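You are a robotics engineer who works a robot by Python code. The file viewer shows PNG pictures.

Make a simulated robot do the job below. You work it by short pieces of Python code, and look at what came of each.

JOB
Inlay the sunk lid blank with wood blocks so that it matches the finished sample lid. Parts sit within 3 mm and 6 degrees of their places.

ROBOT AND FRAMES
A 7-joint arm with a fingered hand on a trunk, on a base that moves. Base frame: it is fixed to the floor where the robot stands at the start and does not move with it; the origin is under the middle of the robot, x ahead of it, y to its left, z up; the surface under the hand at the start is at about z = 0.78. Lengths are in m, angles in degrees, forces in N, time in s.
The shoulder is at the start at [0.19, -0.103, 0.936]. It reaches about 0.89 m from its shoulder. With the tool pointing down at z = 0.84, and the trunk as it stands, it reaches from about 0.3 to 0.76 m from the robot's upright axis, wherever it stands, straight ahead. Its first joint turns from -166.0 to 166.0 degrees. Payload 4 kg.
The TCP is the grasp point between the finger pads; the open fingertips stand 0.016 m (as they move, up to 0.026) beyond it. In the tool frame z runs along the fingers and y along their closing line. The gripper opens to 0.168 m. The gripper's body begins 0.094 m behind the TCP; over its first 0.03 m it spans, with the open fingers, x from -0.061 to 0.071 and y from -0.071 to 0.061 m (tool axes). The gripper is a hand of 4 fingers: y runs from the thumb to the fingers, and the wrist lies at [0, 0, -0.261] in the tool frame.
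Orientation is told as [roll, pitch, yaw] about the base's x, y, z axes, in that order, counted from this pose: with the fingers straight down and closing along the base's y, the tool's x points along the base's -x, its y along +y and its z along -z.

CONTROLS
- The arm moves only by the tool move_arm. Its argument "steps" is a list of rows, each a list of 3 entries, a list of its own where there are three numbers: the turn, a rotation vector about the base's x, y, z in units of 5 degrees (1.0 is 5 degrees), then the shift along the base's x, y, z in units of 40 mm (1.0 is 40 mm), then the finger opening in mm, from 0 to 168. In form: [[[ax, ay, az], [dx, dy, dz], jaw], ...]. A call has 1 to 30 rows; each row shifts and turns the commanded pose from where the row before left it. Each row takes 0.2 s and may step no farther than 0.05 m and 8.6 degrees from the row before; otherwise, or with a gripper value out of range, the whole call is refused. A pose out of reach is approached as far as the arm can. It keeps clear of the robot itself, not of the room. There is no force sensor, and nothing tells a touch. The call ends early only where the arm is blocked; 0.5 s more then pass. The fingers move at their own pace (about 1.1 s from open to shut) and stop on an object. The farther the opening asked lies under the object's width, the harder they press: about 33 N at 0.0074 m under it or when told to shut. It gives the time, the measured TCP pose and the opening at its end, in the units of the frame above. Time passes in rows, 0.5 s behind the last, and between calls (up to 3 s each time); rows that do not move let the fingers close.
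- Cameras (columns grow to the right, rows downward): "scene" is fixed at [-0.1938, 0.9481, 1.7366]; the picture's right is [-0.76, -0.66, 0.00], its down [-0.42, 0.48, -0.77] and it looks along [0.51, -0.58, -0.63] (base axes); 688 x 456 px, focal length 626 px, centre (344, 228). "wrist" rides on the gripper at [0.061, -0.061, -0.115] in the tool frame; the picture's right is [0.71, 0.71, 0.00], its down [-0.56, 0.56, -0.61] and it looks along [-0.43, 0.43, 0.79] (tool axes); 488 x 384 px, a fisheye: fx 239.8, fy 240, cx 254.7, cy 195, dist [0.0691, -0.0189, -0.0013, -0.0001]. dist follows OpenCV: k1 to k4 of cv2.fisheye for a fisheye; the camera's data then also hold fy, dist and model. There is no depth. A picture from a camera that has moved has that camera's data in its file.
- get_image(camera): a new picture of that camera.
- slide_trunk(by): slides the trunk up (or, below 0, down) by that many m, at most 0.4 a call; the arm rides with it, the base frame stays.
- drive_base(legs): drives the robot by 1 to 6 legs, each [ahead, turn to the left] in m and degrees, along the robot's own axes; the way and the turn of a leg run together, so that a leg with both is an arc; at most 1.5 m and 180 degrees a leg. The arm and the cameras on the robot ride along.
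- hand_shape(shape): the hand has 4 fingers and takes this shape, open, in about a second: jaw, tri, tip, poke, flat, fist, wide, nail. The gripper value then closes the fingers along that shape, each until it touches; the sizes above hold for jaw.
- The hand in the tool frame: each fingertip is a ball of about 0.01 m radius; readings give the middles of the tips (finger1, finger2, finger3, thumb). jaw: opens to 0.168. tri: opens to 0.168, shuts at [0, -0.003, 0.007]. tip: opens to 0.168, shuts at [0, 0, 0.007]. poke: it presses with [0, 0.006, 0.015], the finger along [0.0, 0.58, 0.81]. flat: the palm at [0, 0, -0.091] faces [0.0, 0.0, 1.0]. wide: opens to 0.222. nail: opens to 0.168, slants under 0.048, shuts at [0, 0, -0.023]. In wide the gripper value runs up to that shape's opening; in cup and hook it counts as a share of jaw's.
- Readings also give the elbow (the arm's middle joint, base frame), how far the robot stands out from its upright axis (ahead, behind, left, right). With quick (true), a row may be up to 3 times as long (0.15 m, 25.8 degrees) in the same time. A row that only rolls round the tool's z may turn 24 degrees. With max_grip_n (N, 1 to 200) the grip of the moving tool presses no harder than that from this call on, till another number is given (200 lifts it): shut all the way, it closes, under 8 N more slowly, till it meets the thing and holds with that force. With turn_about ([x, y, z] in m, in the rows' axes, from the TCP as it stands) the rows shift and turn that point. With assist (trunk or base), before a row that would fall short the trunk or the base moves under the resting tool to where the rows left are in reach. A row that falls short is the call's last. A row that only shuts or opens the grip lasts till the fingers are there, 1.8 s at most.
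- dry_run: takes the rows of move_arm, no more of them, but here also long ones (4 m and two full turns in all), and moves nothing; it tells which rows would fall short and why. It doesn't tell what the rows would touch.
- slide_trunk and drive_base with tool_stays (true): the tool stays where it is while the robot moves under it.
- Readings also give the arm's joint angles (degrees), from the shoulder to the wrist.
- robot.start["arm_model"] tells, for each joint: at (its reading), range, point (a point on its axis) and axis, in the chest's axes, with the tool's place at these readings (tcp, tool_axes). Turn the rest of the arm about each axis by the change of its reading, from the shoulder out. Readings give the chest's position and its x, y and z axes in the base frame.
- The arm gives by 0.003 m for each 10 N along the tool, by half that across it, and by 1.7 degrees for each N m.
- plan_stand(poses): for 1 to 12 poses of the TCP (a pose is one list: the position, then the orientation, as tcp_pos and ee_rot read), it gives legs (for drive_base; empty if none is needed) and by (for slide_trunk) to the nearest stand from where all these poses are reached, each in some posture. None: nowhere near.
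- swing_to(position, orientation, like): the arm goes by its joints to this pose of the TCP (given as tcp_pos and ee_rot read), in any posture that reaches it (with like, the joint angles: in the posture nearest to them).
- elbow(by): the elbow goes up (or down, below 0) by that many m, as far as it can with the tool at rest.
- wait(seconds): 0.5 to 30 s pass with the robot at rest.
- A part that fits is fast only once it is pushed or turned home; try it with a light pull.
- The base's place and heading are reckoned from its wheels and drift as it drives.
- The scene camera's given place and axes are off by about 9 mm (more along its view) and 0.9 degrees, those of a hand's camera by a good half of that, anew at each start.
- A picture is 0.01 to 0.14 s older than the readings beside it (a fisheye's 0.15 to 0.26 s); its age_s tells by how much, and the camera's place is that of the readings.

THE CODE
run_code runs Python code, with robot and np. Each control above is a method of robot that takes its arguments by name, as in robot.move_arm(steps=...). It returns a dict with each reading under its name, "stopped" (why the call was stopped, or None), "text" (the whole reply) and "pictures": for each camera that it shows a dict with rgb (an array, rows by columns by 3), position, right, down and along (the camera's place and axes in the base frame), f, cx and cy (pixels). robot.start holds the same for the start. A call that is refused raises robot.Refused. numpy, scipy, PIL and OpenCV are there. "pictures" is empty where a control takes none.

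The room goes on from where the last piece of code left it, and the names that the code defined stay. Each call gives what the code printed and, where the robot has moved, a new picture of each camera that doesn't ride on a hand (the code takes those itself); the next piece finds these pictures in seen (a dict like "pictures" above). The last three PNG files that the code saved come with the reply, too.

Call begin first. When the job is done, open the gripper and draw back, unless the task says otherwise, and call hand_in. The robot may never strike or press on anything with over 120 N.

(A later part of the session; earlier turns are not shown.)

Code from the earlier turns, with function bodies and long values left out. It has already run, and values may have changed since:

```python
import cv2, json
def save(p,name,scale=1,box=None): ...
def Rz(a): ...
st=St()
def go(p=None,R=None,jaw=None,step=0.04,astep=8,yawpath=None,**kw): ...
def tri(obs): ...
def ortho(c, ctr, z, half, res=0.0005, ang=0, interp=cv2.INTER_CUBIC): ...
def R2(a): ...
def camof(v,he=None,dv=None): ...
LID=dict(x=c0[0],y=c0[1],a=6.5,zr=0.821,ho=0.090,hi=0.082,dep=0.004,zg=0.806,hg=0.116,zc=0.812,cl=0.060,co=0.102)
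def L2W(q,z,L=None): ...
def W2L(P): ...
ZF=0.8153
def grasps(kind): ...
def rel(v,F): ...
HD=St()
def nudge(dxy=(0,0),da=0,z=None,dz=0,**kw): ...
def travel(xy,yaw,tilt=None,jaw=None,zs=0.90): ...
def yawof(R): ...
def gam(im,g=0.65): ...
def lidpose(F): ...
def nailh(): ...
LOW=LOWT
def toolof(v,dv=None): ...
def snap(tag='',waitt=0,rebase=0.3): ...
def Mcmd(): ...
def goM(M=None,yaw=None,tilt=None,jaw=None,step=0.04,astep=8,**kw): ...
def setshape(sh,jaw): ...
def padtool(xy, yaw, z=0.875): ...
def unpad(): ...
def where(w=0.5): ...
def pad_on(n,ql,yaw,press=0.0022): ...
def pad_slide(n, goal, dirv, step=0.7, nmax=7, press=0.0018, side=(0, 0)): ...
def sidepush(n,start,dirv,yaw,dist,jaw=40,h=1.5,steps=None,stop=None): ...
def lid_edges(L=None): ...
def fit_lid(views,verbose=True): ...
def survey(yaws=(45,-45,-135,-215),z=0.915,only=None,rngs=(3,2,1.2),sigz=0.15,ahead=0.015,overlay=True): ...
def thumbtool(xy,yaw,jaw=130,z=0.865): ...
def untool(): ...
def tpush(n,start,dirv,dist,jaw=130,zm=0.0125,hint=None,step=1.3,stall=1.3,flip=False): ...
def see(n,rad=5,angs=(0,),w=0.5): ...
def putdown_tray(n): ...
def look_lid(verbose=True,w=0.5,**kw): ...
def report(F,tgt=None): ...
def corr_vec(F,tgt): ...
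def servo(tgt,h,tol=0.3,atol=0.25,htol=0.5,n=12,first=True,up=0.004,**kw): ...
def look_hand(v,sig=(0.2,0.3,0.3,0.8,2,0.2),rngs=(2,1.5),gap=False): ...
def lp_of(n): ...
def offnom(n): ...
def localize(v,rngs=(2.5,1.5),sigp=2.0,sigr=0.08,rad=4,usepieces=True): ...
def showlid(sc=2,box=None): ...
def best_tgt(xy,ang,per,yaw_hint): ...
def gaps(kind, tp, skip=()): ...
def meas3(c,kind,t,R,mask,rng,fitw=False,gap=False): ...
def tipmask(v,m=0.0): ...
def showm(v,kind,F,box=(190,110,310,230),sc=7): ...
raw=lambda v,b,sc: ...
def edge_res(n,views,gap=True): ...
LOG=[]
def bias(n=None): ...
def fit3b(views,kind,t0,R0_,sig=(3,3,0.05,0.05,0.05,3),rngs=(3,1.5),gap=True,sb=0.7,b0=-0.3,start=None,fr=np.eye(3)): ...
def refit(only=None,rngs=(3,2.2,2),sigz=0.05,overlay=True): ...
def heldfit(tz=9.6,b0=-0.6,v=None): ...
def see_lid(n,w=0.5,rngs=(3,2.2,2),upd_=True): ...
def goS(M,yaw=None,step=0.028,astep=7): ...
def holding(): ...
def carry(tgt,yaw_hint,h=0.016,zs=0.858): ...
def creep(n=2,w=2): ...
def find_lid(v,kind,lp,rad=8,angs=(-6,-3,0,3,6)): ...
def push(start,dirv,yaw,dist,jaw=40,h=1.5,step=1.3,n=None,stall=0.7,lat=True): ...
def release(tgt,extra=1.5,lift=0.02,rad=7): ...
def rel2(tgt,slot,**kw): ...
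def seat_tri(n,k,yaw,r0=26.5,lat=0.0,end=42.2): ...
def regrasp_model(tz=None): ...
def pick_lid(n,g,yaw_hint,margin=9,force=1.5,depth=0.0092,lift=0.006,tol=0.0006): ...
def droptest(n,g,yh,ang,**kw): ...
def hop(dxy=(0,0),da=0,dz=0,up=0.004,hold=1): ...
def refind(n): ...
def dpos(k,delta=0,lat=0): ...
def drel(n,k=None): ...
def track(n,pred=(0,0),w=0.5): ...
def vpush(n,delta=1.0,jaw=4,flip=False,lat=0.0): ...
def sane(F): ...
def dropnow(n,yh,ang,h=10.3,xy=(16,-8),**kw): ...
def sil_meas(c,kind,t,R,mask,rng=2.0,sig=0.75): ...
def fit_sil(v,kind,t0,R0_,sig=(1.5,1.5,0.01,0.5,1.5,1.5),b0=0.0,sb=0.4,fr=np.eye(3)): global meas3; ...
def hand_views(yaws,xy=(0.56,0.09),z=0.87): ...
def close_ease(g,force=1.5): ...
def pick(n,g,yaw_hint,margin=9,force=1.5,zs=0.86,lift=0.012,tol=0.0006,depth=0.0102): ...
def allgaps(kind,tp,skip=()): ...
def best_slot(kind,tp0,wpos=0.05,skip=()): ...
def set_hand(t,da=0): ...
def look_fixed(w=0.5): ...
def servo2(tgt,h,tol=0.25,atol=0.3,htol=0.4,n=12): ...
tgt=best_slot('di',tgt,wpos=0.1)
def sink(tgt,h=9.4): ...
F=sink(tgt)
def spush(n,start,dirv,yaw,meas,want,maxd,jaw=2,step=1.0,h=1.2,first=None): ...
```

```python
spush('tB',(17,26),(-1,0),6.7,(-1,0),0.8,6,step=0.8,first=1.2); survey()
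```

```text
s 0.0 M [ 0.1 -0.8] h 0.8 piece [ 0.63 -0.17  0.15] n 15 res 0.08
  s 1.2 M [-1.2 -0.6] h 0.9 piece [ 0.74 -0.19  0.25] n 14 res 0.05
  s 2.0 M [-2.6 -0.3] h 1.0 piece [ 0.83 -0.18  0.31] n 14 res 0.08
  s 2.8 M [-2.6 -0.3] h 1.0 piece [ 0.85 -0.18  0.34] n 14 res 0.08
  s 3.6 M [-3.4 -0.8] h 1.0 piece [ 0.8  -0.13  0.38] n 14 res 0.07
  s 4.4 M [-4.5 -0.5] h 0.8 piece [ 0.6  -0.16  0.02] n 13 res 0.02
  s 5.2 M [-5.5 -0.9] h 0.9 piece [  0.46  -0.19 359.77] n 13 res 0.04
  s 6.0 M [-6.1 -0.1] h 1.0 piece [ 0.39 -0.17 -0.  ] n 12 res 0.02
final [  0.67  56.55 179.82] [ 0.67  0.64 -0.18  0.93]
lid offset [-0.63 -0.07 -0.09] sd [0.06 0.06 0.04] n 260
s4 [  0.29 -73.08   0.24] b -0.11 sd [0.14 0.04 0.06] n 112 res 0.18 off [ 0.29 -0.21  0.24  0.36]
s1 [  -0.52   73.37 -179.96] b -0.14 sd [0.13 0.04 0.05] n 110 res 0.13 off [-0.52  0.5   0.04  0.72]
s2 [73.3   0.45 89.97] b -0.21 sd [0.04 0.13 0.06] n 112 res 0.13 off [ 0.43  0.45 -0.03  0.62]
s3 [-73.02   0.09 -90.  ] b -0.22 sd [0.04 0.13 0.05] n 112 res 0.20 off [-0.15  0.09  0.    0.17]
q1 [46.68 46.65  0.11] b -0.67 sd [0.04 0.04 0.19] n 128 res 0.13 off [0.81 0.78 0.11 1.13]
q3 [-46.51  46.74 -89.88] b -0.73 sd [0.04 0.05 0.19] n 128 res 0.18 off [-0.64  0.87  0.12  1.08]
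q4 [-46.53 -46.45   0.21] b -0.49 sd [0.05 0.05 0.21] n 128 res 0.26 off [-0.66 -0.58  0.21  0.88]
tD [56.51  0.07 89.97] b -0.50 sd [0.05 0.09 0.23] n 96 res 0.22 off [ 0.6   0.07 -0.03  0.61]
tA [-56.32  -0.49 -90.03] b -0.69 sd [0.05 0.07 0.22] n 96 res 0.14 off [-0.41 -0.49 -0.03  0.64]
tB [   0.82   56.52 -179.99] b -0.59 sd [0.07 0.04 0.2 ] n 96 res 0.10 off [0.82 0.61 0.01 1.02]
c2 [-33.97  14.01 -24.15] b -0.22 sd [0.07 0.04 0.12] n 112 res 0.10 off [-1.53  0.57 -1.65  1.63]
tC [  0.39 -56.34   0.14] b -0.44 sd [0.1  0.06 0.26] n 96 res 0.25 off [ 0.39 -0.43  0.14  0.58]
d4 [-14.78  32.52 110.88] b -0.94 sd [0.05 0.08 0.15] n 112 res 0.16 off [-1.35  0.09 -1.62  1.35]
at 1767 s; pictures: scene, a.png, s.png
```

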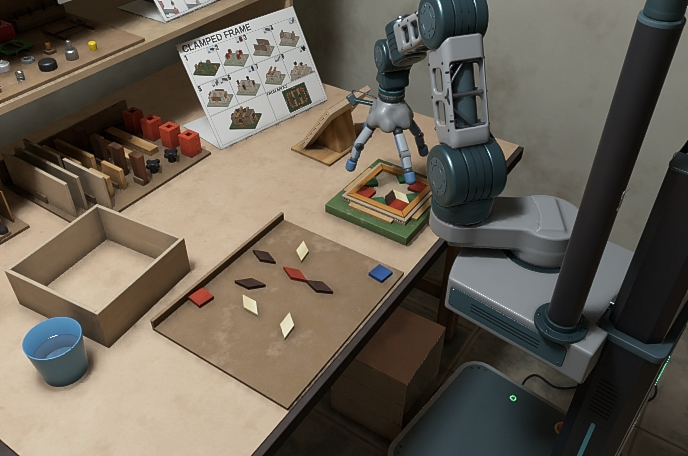

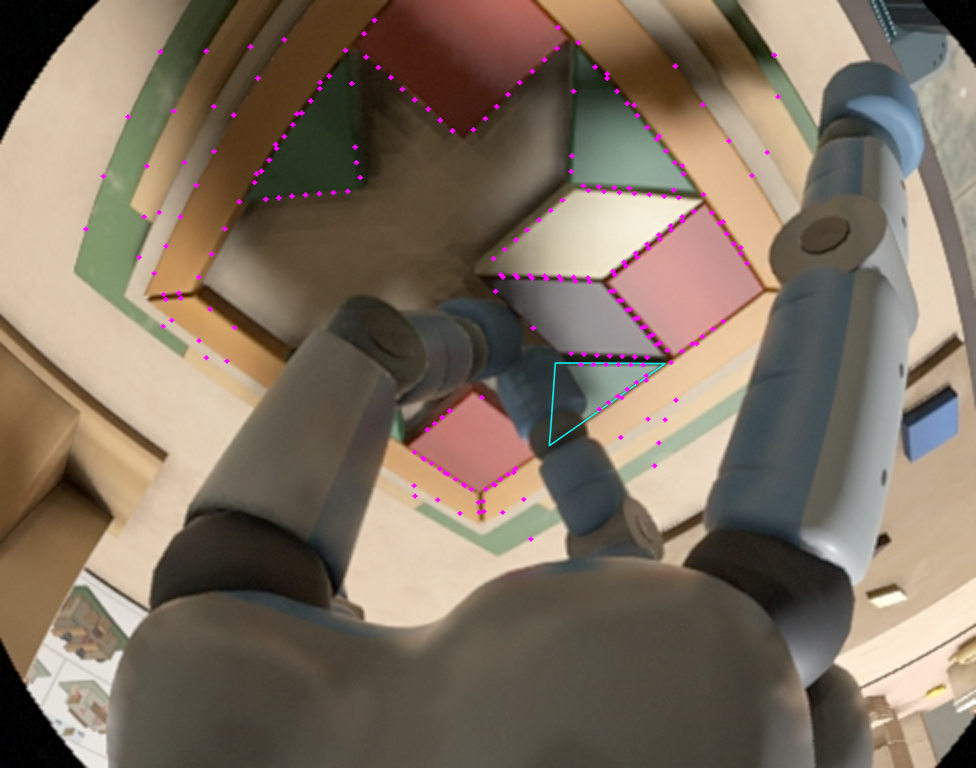

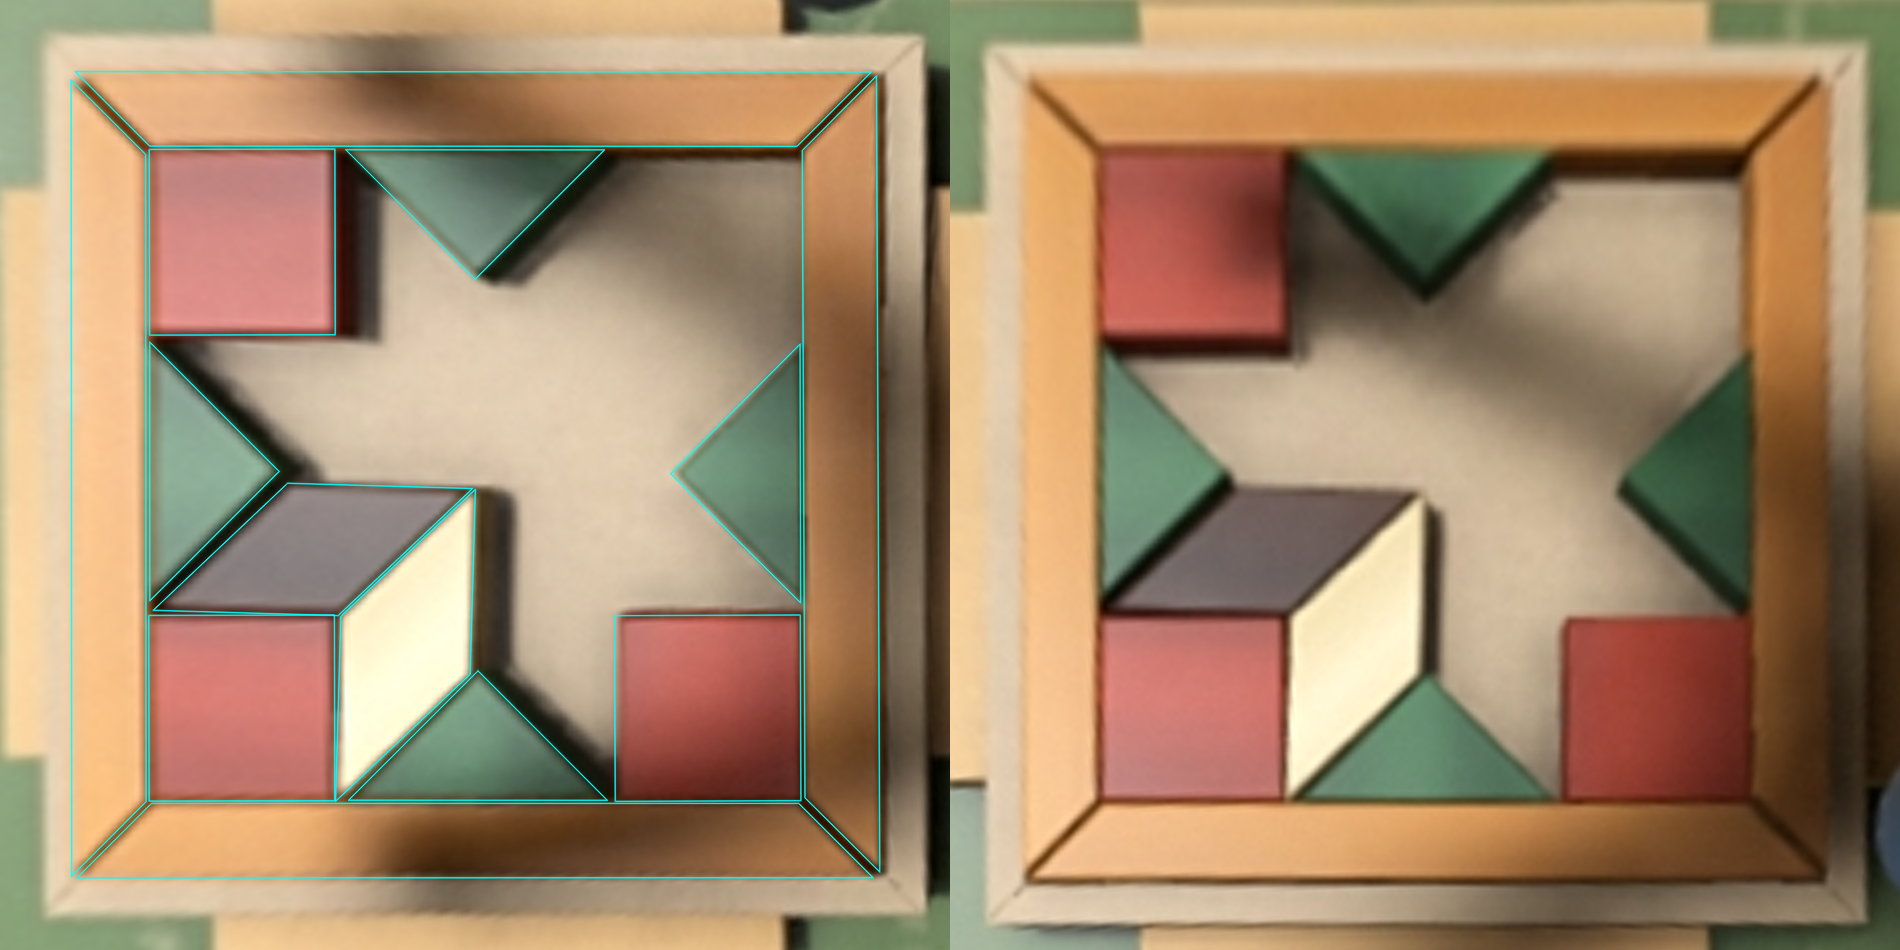

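```python
def hand_model(tz=9.75,yaws=None,xy=None,z=0.85,sil=None):
    # in-hand pose at a fixed depth, from views against the plain tray
    rs=[]; ims=[]; M=Mcmd(); goS([M[0],M[1],z],step=0.012); dark=HD.n[0]=='d'
    for y in (yaws or (st.yaw,)):
        if xy is not None or y!=st.yaw: goS([*(xy if xy is not None else M[:2]),z],y)
        v=snap('hv',0.6); p,R=toolof(v); fr=Rz(yawof(R)); cam=camof(v)['position']; P=p+R@HD.t; zz=(p+R@[0,0,tz/1000])[2]; P=cam+(P-cam)*(zz-cam[2])/(P[2]-cam[2])
        Fs=[('edge',fit3b(v,HD.kind,P,R@HD.R0,sig=(1.5,1.5,0.01,0.4,1.5,1.5),rngs=(2.5,2),gap=False,b0=-0.4,sb=0.3,fr=fr))]
        Fs.append(('sil',fit_sil(v,HD.kind,P,R@HD.R0,sig=(1.5,1.5,0.01,0.4,1.5,1.5),b0=-0.45,sb=0.3,fr=fr)) if dark else ('gap',fit3b(v,HD.kind,P,R@HD.R0,sig=(1.5,1.5,0.01,0.4,1.5,1.5),rngs=(2.5,2),gap=True,b0=-0.4,sb=0.3,fr=fr)))
        for nm,F in Fs:
            print('  %.0f'%y,nm,np.round(rel(v,F)[0]*1000,2),np.round(F['x'][3:],2),'b %.2f res %.2f n %d'%(F['b'],F['res'],F['n']),'sd',np.round(F['sd'][[0,1,5]],2)); rs.append(np.r_[rel(v,F)[0]*1000,F['x'][5],F['sd'][[0,1,1,5]]])
        ims.append(showm(v,HD.kind,Fs[1][1],(195,105,315,225),5))
    rs=np.array(rs); w=1/rs[:,4:]**2; m=(rs[:,:4]*w).sum(0)/w.sum(0); set_hand(m[:3],m[3]); print('hand',np.round(m,2)); save(np.hstack(ims),'b.png')
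goM(Mcmd(),jaw=35)
ok=pick('c3',grasps('di')[2],-39,margin=9,zs=0.88)
if ok: hand_model(yaws=(-60,-128),xy=(0.47,0.19),z=0.845)
```

```text
tray dx [-0.36 -0.07  1.41  0.   -0.01  0.39] sd [0.25 0.05 0.35 0.05 0.05 0.16] n 25 res 0.21 | err [-0.24 -0.96] 0.38 depth -5.05 cmd -6.68
tray dx [-0.4   0.9   0.82  0.   -0.    0.33] sd [0.25 0.05 0.32 0.05 0.05 0.17] n 25 res 0.19 | err [-0.23  0.52] 0.3 depth 7.04 cmd 6.34
w [23.2]
tray dx [ 0.98  1.72 -0.19  0.    0.    0.58] sd [0.25 0.06 0.33 0.05 0.05 0.16] n 21 res 0.19 | err [-0.31  1.28] 0.45 depth 8.91 cmd 9.56
closed w 23.2 f2 [-0.3 21.6  7.1] th [  0.6 -19.8   7.2] side [121.7   0.3 -10. ] z 0.8067 0.8052
in hand [ 1.04  0.79 10.19]
lifted dx [-0.24  0.08 -0.03  0.14  0.49 -0.02] sd [0.12 0.11 0.24 0.75 0.75 0.15] n 20 res 0.17
lifted w 22.9 f2 [-0.3 21.6  7.1] th [  0.6 -19.8   7.2] side [121.7   0.3 -10. ] z 0.8155 0.8167
OK
  -60 edge [1.48 0.78 9.74] [-0.03  0.16 -0.65] b -0.19 res 0.08 n 21 sd [0.13 0.07 0.27]
  -60 gap [2.08 0.74 9.74] [ 0.   -0.2  -0.11] b -0.49 res 0.15 n 20 sd [0.15 0.09 0.31]
  -128 edge [1.53 0.73 9.75] [-0.04 -0.72 -0.94] b -0.30 res 0.16 n 21 sd [0.13 0.09 0.28]
  -128 gap [1.38 0.81 9.75] [ 0.   -1.22 -0.88] b -0.21 res 0.12 n 20 sd [0.15 0.11 0.31]
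hand [ 1.6   0.76  9.75 -0.66]
at 1793 s; pictures: scene, a.png, b.png
```

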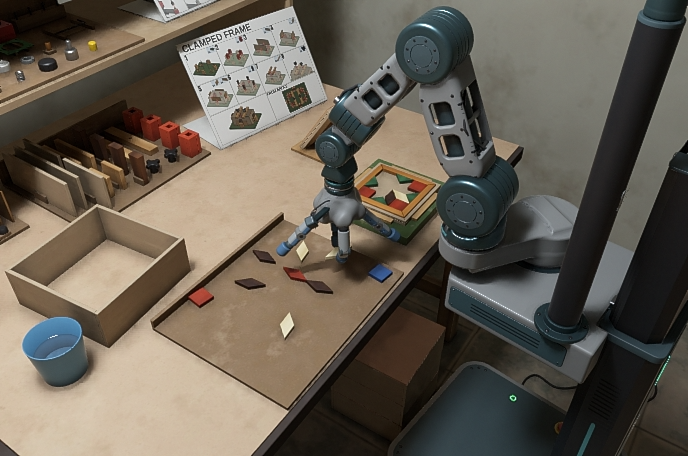

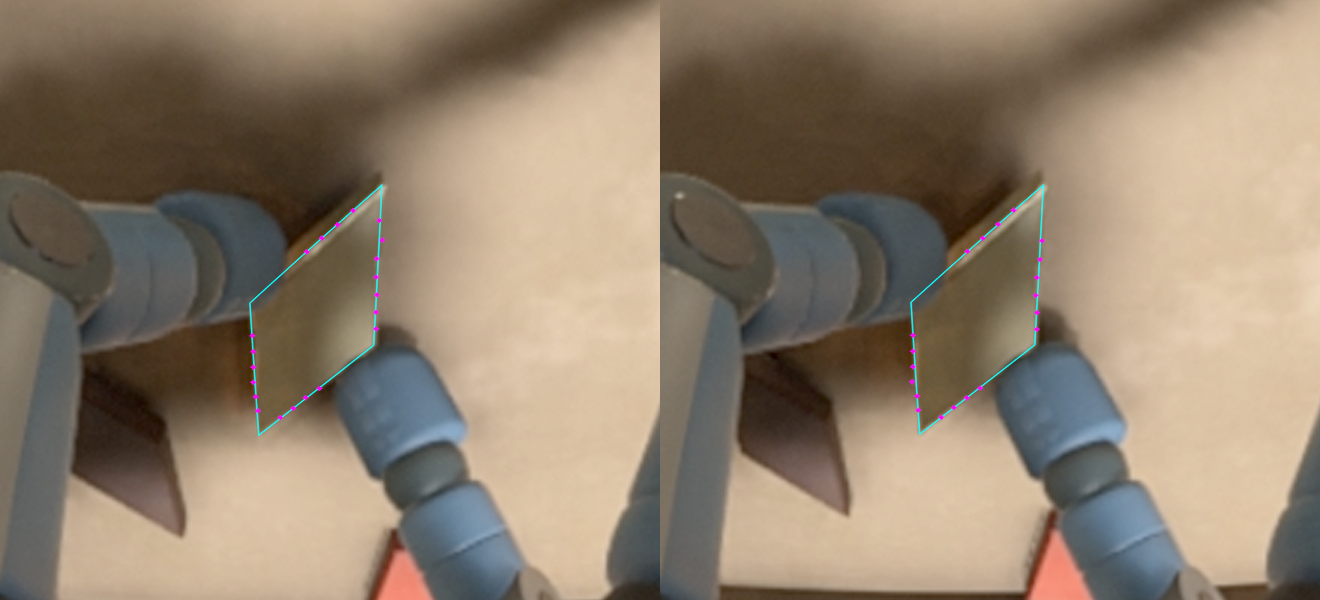

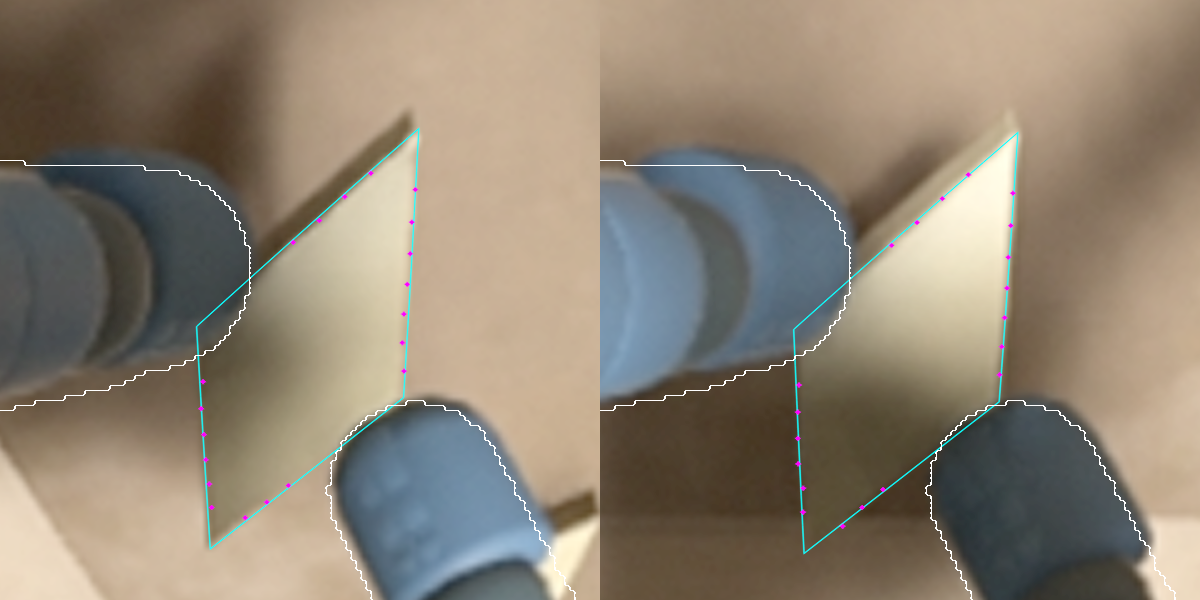

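```python
set_hand((1.4,0.96,10.15))
def place(n,slot,tp0,yh,wpos=0.1,hrel=9.8,mingap=0.6,extra=14,tol=0.25):
    global tgt
    kind=HD.kind; tgt=best_tgt(tp0[:2],tp0[2],180 if kind=='di' else 90,yh); tgt=best_slot(kind,tgt,wpos=wpos)
    if not carry(tgt,yh): return False
    if not servo2(tgt,10.9,tol=tol): print('servo not done'); save(showlid(),'a.png'); return False
    F=sink(tgt,hrel); g=gaps(kind,lidpose(F)); print(g)
    if min(g.values())>mingap and holding():
        rel2(tgt,slot,extra=extra); L=LOG[-1]; print('land-held',L['land']-L['held']); return True
    save(showlid(),'a.png'); return False
xy,a=dpos(1)
if place('c3','D1',np.r_[xy+[-0.3,-2.0],a],-128): survey()
```

```text
slot [13.29 30.08 67.61] moved [ 0.1  -0.41  0.11] {'q1': 1.78, 'tB': 2.17, 'c2': 3.04, 'd4': 1.81}
yaw -128.1 [-31.8, 58.1, 22.7, 123.4, 0.0, 34.0, 11.8] 0.0229
  err [ 1.09 -0.66  0.09] nail 16.1 bot 15.5 tilt [0.3 0.4] | loc n40 r0.24 [ 1.1 -0.1  0. ] | fit [ 0.1  0.   0.  -0.  -0.4 -0.1] n21 r0.08 w 22.9
  err [-0.41 -0.14  0.1 ] nail 10.3 bot 9.7 tilt [0.3 0.4] | loc n31 r0.22 [ 0.6 -0.3 -0.6] | fit [ 0.4  0.1  0.  -0.1  0.5 -0.2] n21 r0.11 w 22.9
  err [-0.31  0.01  0.12] nail 11.3 bot 10.6 tilt [0.3 0.4] | loc n32 r0.22 [ 0.5 -0.4  0. ] | fit [ 0.4  0.   0.  -0.2  0.6 -0.2] n21 r0.12 w 22.9
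  err [ 0.31 -0.51  0.1 ] nail 10.5 bot 9.8 tilt [0.3 0.4] | loc n32 r0.22 [ 0.8 -1.1 -0.3] | fit [ 0.3  0.1  0.  -0.1  0.2  0. ] n21 r0.09 w 22.9
  err [-0.1   0.36 -0.39] nail 11.3 bot 10.6 tilt [0.2 0.4] | loc n32 r0.18 [ 0.7 -0.2  0.3] | fit [ 0.4  0.1  0.  -0.2  0.8 -0. ] n21 r0.13 w 22.9
  err [0.26 0.06 0.11] nail 10.6 bot 9.9 tilt [0.3 0.3] | loc n32 r0.19 [ 0.9 -0.3 -0.5] | fit [ 0.3  0.   0.  -0.1  0.2 -0. ] n21 r0.10 w 22.9
  err [-0.5  -0.36  0.09] nail 11.5 bot 10.9 tilt [0.2 0.3] | loc n33 r0.20 [ 0.8 -0.8  0.1] | fit [ 0.3  0.   0.  -0.1  0.6 -0.2] n21 r0.13 w 22.9
  err [-0.31 -0.26  0.12] nail 10.5 bot 9.9 tilt [0.3 0.3] | loc n32 r0.19 [ 0.9 -0.7 -0.3] | fit [ 0.2  0.   0.  -0.1  0.1 -0.2] n21 r0.11 w 22.9
  err [-0.35  0.1  -0.4 ] nail 10.7 bot 10.1 tilt [0.2 0.3] | loc n32 r0.20 [ 0.7 -0.5 -0.2] | fit [ 0.4  0.1  0.  -0.1  0.5 -0.1] n21 r0.14 w 22.9
  err [-0.25  0.3   0.11] nail 10.5 bot 9.9 tilt [0.2 0.4] | loc n32 r0.20 [ 0.7 -0.4 -0.5] | fit [ 0.2  0.1  0.  -0.1  0.2 -0.1] n21 r0.14 w 22.9
  err [ 0.37 -0.22  0.12] nail 10.8 bot 10.1 tilt [0.2 0.4] | loc n32 r0.20 [ 0.4 -0.7 -0.4] | fit [ 0.3  0.   0.  -0.1  0.2  0. ] n21 r0.09 w 22.9
  err [ 0.16 -0.09  0.12] nail 11.0 bot 10.4 tilt [0.2 0.4] | loc n32 r0.21 [ 0.4 -0.6 -0.3] | fit [ 0.3  0.   0.  -0.1  0.2 -0.1] n21 r0.09 w 22.9
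  err [ 0.14 -0.02  0.11] nail 10.1 bot 9.5 tilt [0.2 0.4] | loc n32 r0.24 [ 0.6 -0.5 -0.1] | fit [ 0.3  0.1  0.  -0.1  0.4 -0. ] n21 r0.13 w 22.9
{'q1': 1.63, 'tB': 2.23, 'c2': 3.24, 'd4': 1.94}
w 22.9 -> 36.1
dropped [14.08 29.83 68.56] b -0.36 res 0.09 n 28 [ 0.5 -0.3 -0. ]
placed [14.16 29.82 68.83] b -0.26 res 0.07 n 28
land-held [ 0.7272 -0.2443  1.101 ]
lid offset [-0.62 -0.08 -0.06] sd [0.06 0.06 0.04] n 268
s4 [  0.48 -73.06   0.11] b -0.08 sd [0.15 0.04 0.06] n 112 res 0.21 off [ 0.48 -0.19  0.11  0.52]
s1 [  -0.49   73.36 -179.95] b -0.16 sd [0.13 0.04 0.05] n 110 res 0.11 off [-0.49  0.49  0.05  0.7 ]
s2 [73.26  0.48 89.94] b -0.20 sd [0.04 0.14 0.06] n 111 res 0.21 off [ 0.39  0.48 -0.06  0.62]
s3 [-73.05   0.01 -89.99] b -0.22 sd [0.04 0.13 0.06] n 112 res 0.19 off [-0.18  0.01  0.01  0.18]
q1 [46.67 46.66  0.29] b -0.66 sd [0.04 0.04 0.19] n 128 res 0.15 off [0.8  0.79 0.29 1.12]
q3 [-46.52  46.7  -90.  ] b -0.75 sd [0.04 0.04 0.19] n 128 res 0.14 off [-0.65  0.83 -0.    1.05]
q4 [-46.56 -46.43   0.11] b -0.51 sd [0.05 0.05 0.21] n 128 res 0.21 off [-0.69 -0.56  0.11  0.89]
tD [56.44  0.09 89.92] b -0.50 sd [0.05 0.09 0.24] n 96 res 0.18 off [ 0.53  0.09 -0.08  0.53]
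tA [-56.32  -0.48 -89.94] b -0.67 sd [0.05 0.07 0.22] n 96 res 0.14 off [-0.4  -0.48  0.06  0.63]
tB [   1.06   56.27 -179.95] b -0.63 sd [0.08 0.04 0.2 ] n 96 res 0.07 off [1.06 0.36 0.05 1.12]
c2 [-33.86  13.96 -24.02] b -0.21 sd [0.07 0.04 0.12] n 112 res 0.09 off [-1.42  0.52 -1.52  1.51]
tC [  0.37 -56.34   0.02] b -0.44 sd [0.1  0.06 0.26] n 96 res 0.24 off [ 0.37 -0.43  0.02  0.56]
d4 [-14.53  32.3  111.16] b -0.82 sd [0.06 0.09 0.16] n 107 res 0.20 off [-1.09 -0.13 -1.34  1.1 ]
c3 [14.06 29.92 69.03] b -0.17 sd [0.04 0.08 0.13] n 112 res 0.16 off [ 0.63 -2.52  1.53  2.6 ]
at 1836 s; pictures: scene, a.png, s.png
```

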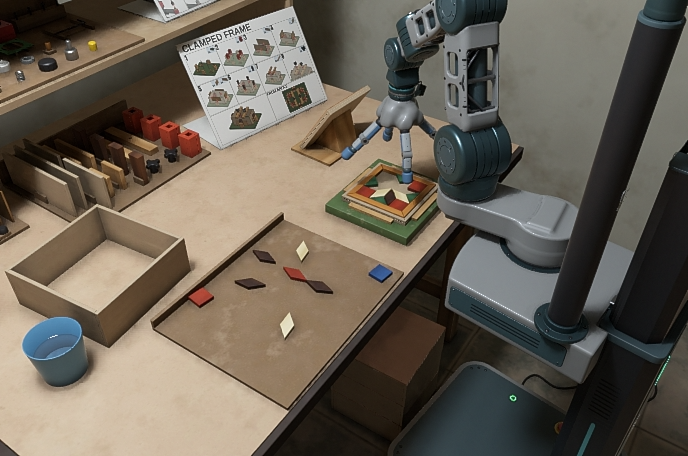

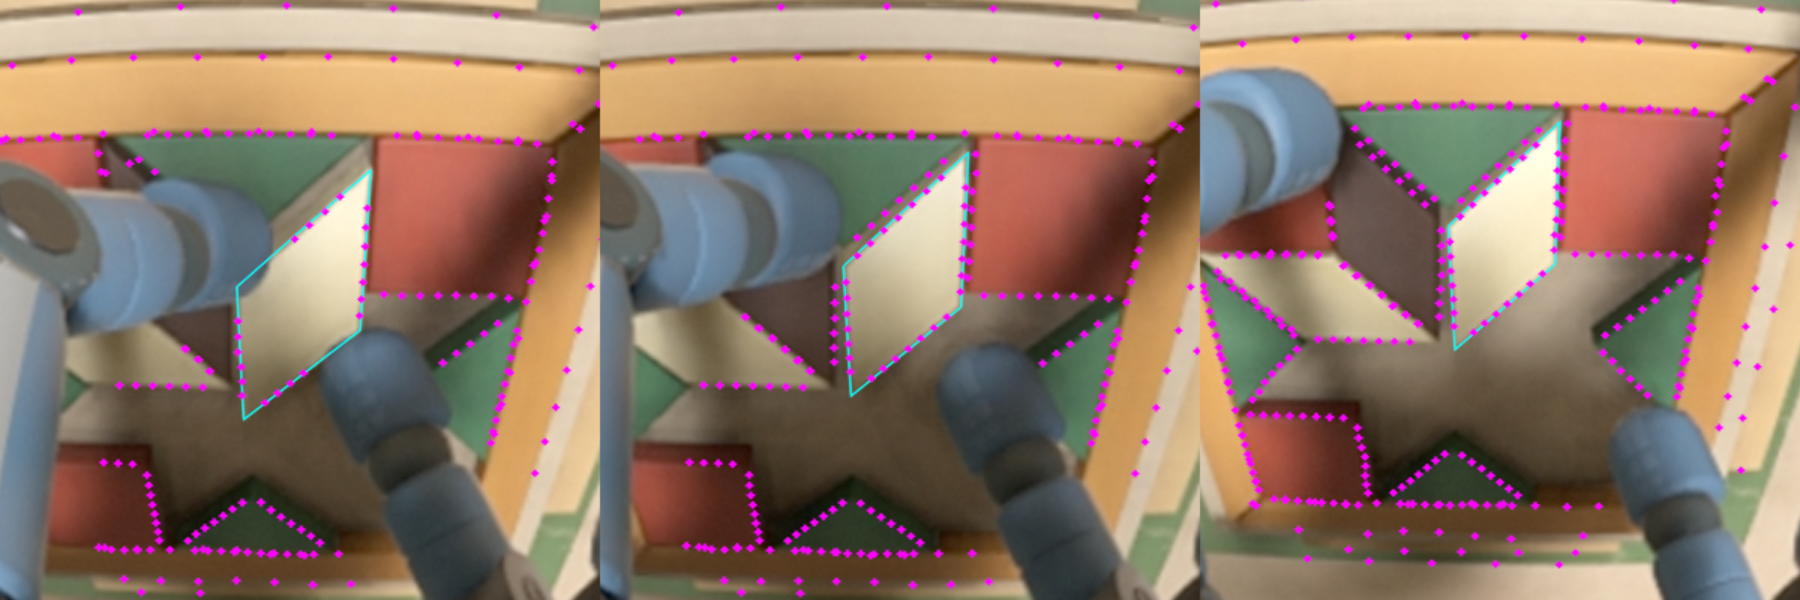

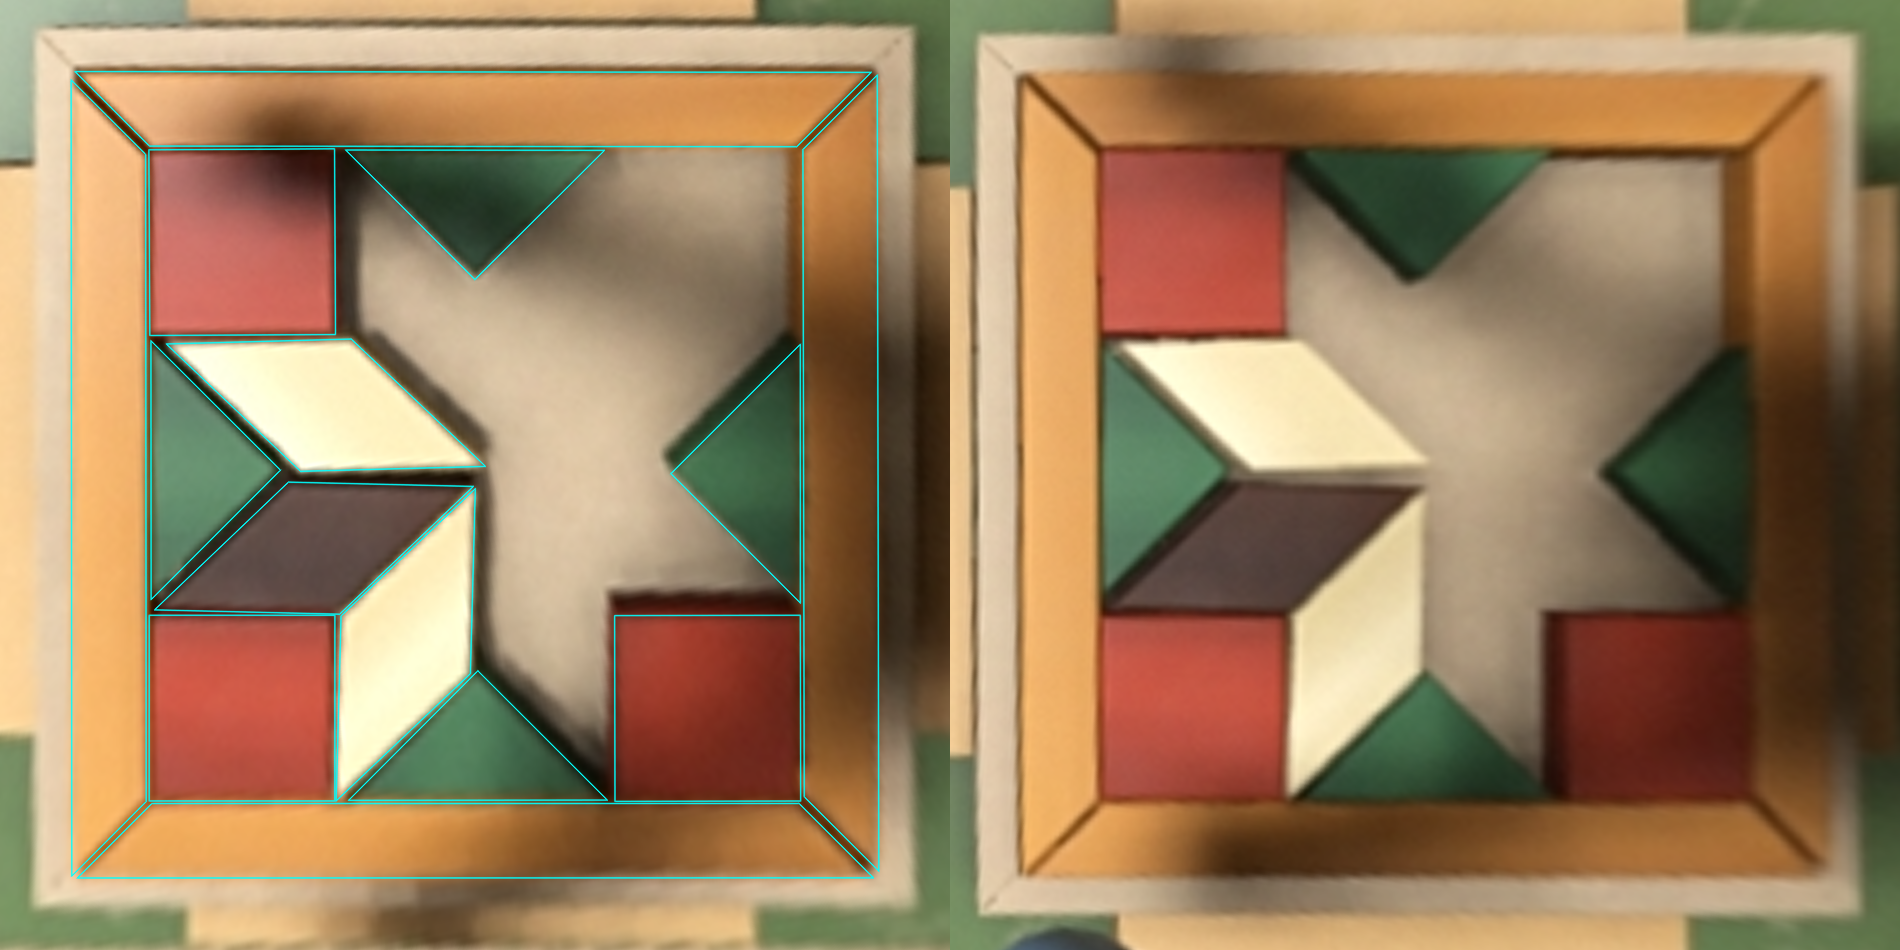

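```python
spush('c3',(26.5,6.5),(-0.35,1),-38.4,(-1,1),3.2,8.5,first=3); survey()
```

```text
s 0.0 M [-0.5  0.4] h 0.8 piece [0.21 0.11 0.24] n 22 res 0.04
  s 3.0 M [-0.8  2.7] h 0.8 piece [0.18 0.07 0.03] n 20 res 0.04
  s 4.0 M [-1.3  3.5] h 0.8 piece [-0.22  0.59 -0.56] n 20 res 0.05
  s 5.0 M [-1.7  4.4] h 0.8 piece [-0.66  1.47 -0.99] n 20 res 0.07
  s 6.0 M [-2.3  5.1] h 0.7 piece [-1.4   2.14 -1.48] n 20 res 0.06
  s 7.0 M [-1.9  5.5] h 0.7 piece [-1.39  2.01 -1.35] n 20 res 0.06
  s 8.0 M [-2.3  5.6] h 0.8 piece [-1.66  2.05 -1.68] n 20 res 0.06
  s 8.5 M [-2.3  5.6] h 0.7 piece [-1.67  2.04 -1.68] n 20 res 0.05
final [12.1  32.3  66.86] [-1.34 -0.13 -0.64  1.34]
lid offset [-0.56  0.56  0.03] sd [0.06 0.06 0.04] n 270
s4 [  0.44 -73.05   0.11] b -0.11 sd [0.15 0.04 0.06] n 112 res 0.24 off [ 0.44 -0.18  0.11  0.47]
s1 [  -0.52   73.41 -179.97] b -0.15 sd [0.13 0.04 0.05] n 110 res 0.11 off [-0.52  0.54  0.03  0.75]
s2 [73.2   0.36 89.94] b -0.21 sd [0.04 0.14 0.06] n 112 res 0.16 off [ 0.33  0.36 -0.06  0.49]
s3 [-72.96  -0.02 -90.02] b -0.22 sd [0.04 0.14 0.05] n 112 res 0.19 off [-0.09 -0.02 -0.02  0.09]
q1 [46.51 46.65 -0.06] b -0.59 sd [0.05 0.04 0.2 ] n 128 res 0.16 off [ 0.64  0.78 -0.06  1.01]
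q3 [-46.49  46.7  -90.06] b -0.76 sd [0.04 0.05 0.19] n 128 res 0.15 off [-0.62  0.83 -0.06  1.04]
q4 [-46.47 -46.44   0.15] b -0.54 sd [0.05 0.05 0.21] n 128 res 0.27 off [-0.6  -0.57  0.15  0.83]
tD [56.38 -0.01 89.93] b -0.47 sd [0.05 0.09 0.24] n 96 res 0.19 off [ 0.47 -0.01 -0.07  0.47]
tA [-56.26  -0.45 -89.86] b -0.71 sd [0.05 0.07 0.23] n 96 res 0.17 off [-0.35 -0.45  0.14  0.57]
tB [   0.17   56.66 -179.9 ] b -0.71 sd [0.06 0.04 0.2 ] n 96 res 0.09 off [0.17 0.75 0.1  0.77]
c2 [-33.86  13.99 -24.2 ] b -0.20 sd [0.07 0.04 0.12] n 112 res 0.11 off [-1.42  0.55 -1.7   1.52]
tC [  0.2  -56.28  -0.35] b -0.40 sd [0.1  0.05 0.25] n 95 res 0.23 off [ 0.2  -0.36 -0.35  0.41]
d4 [-14.74  32.5  110.86] b -0.93 sd [0.05 0.08 0.14] n 112 res 0.13 off [-1.3   0.06 -1.64  1.3 ]
c3 [12.08 32.15 66.97] b -0.13 sd [0.04 0.08 0.12] n 112 res 0.13 off [-1.35 -0.29 -0.53  1.38]
at 1868 s; pictures: scene, a.png, s.png
```

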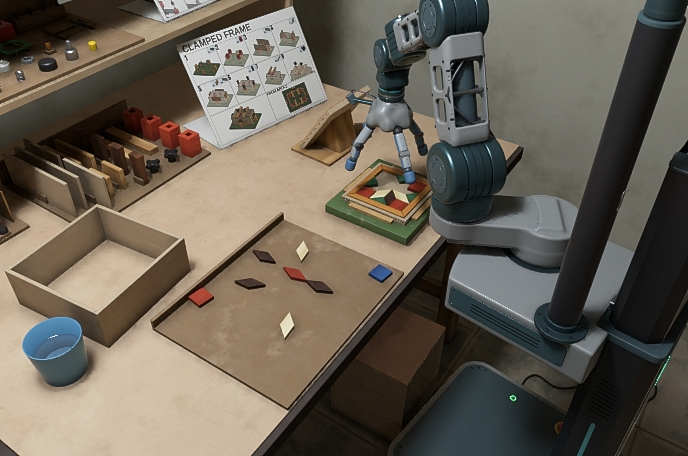

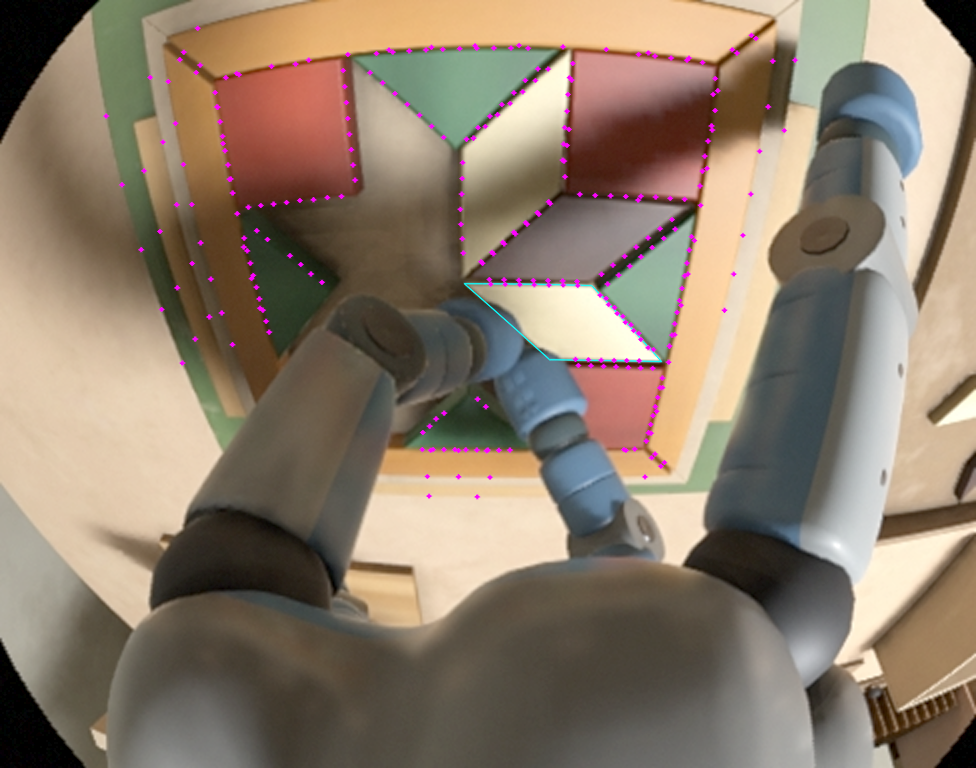

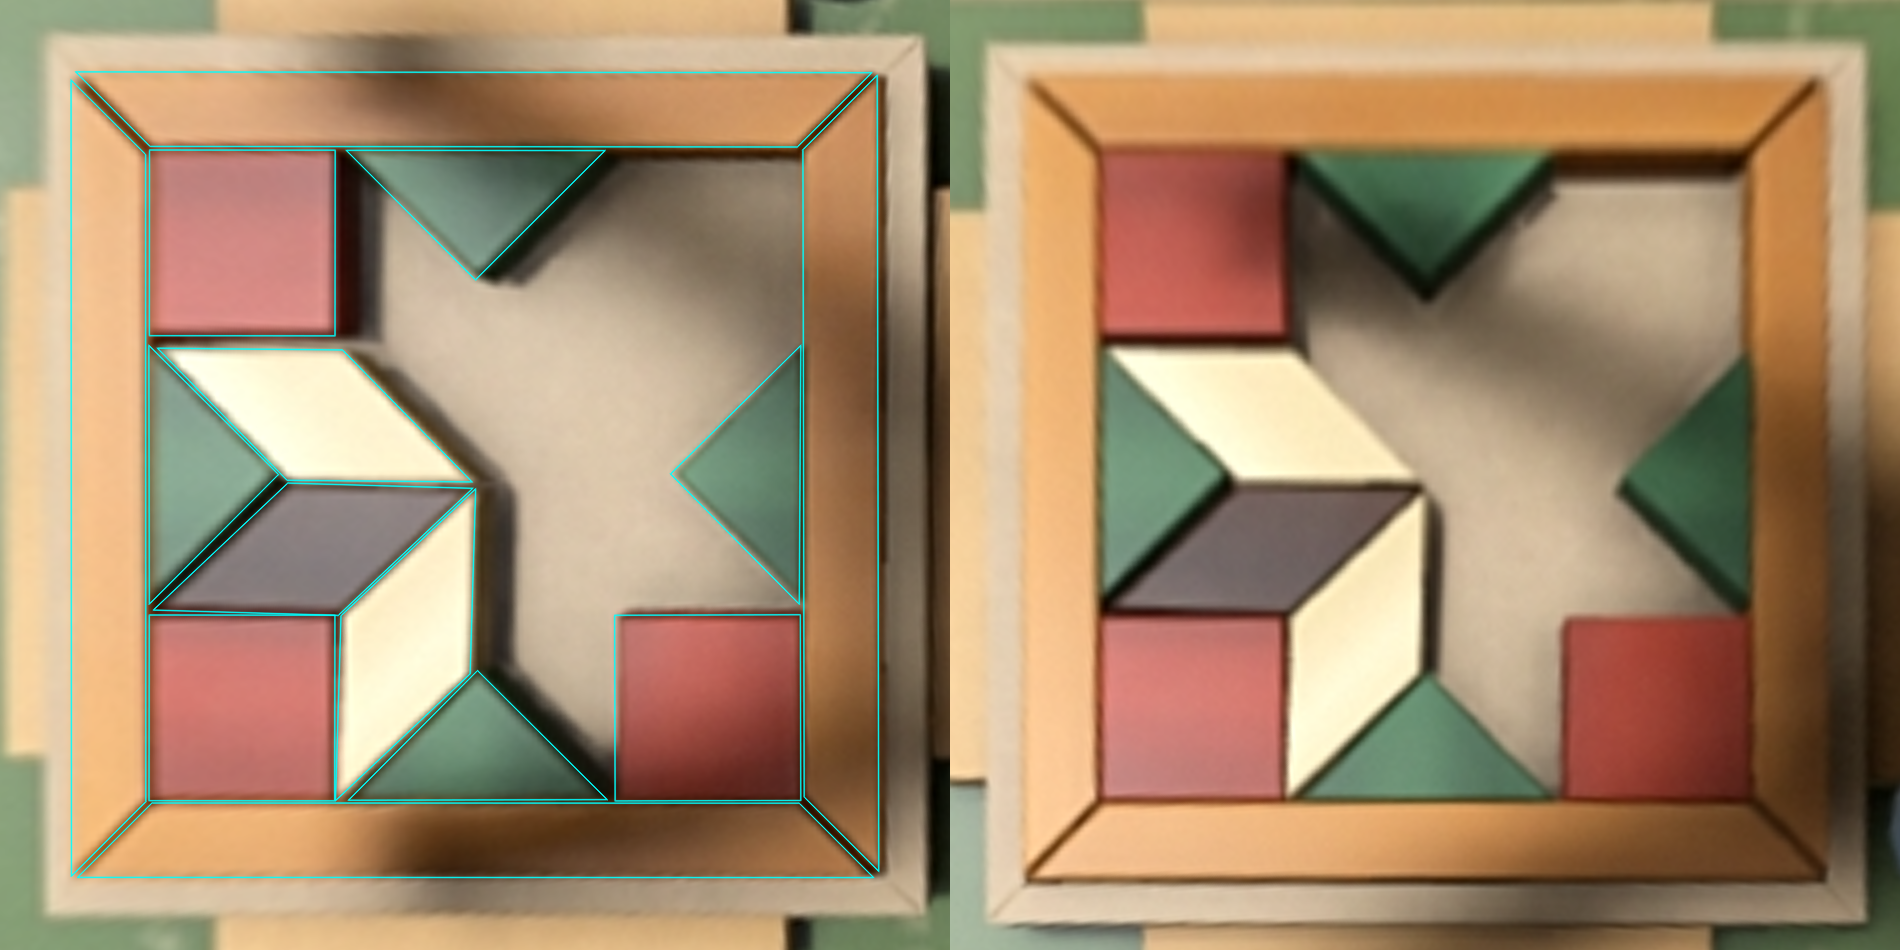

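```python
goM([0.58,0.36,0.95],-150,0,jaw=168); va=snap('box',0.7); goM([0.60,0.44,0.95],-170); vb=snap('box',0.7)
save(np.hstack([gam(cv2.resize(v['rgb'],None,fx=2,fy=2)) for v in (va,vb)]),'a.png')
```

```text
at 1873 s; pictures: scene, a.png
```

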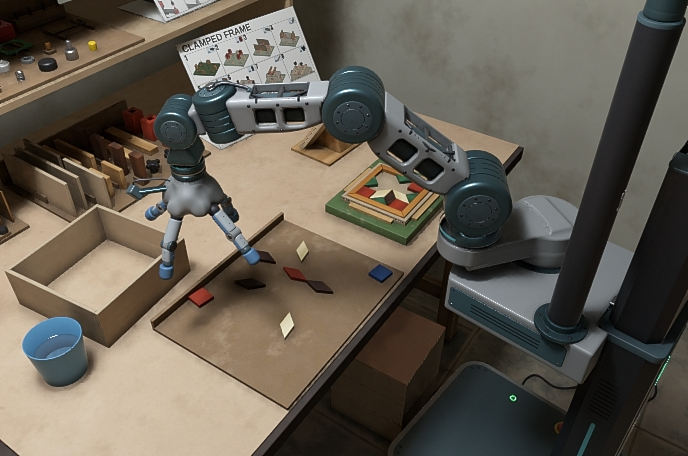

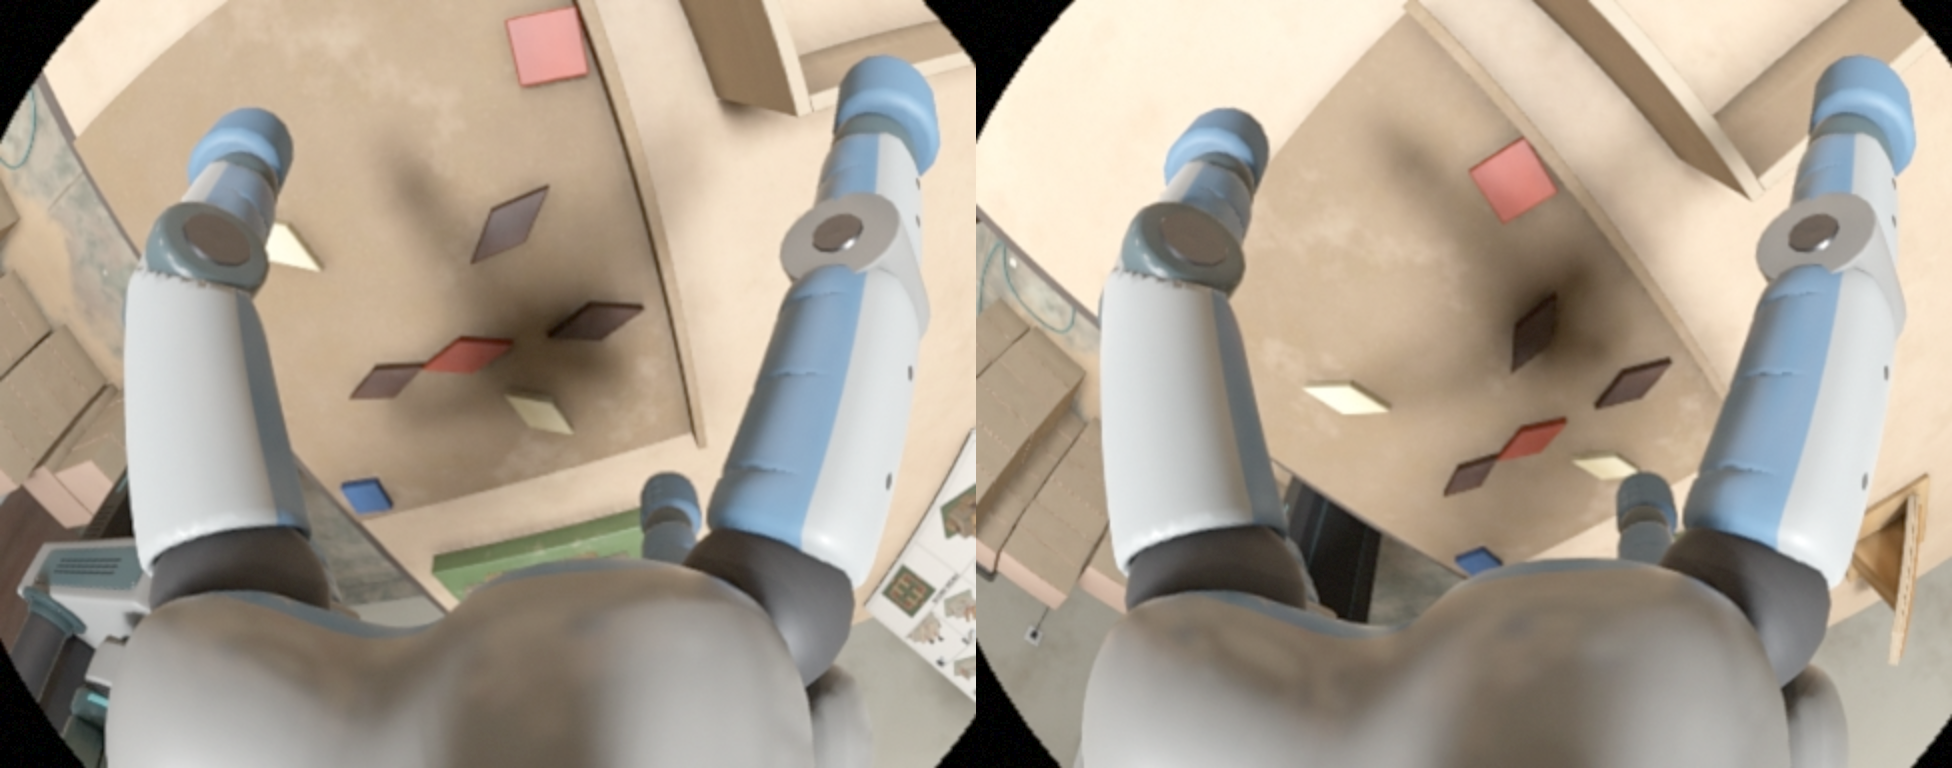

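```python
ca,cb=camof(va),camof(vb)
print('box bottom',tri([(ca,np.array([721,97])/2),(cb,np.array([1683-976,158])/2)]))
print('box top',tri([(ca,np.array([799,115])/2),(cb,np.array([1752-976,199])/2)]))
for z in (0.7867,0.805):
    im=np.hstack([ortho(c,(0.63,0.40),z,(0.13,0.16),res=0.0004) for c in (ca,cb)]).copy()
    for k in range(2):
        for x in np.arange(0.52,0.761,0.02): r=int((0.76-x)/0.0004); cv2.line(im,(k*800,r),(k*800+12,r),(0,0,255),1); cv2.putText(im,'%.2f'%x,(k*800+14,r+4),0,0.4,(0,0,255),1)
        for y in np.arange(0.26,0.561,0.02): c_=int((0.56-y)/0.0004)+k*800; cv2.line(im,(c_,0),(c_,12),(0,0,255),1); cv2.putText(im,'%.2f'%y,(c_-12,24),0,0.4,(0,0,255),1)
    save(im,'a.png' if z<0.79 else 'b.png')
```

```text
box bottom (array([0.7241, 0.4006, 0.7778]), [array([0.2, 0.1]), array([-0.2, -0. ])])
box top (array([0.7223, 0.4017, 0.8719]), [array([0.3, 0.1]), array([-0.3, -0.1])])
at 1873 s; pictures: a.png, b.png
```

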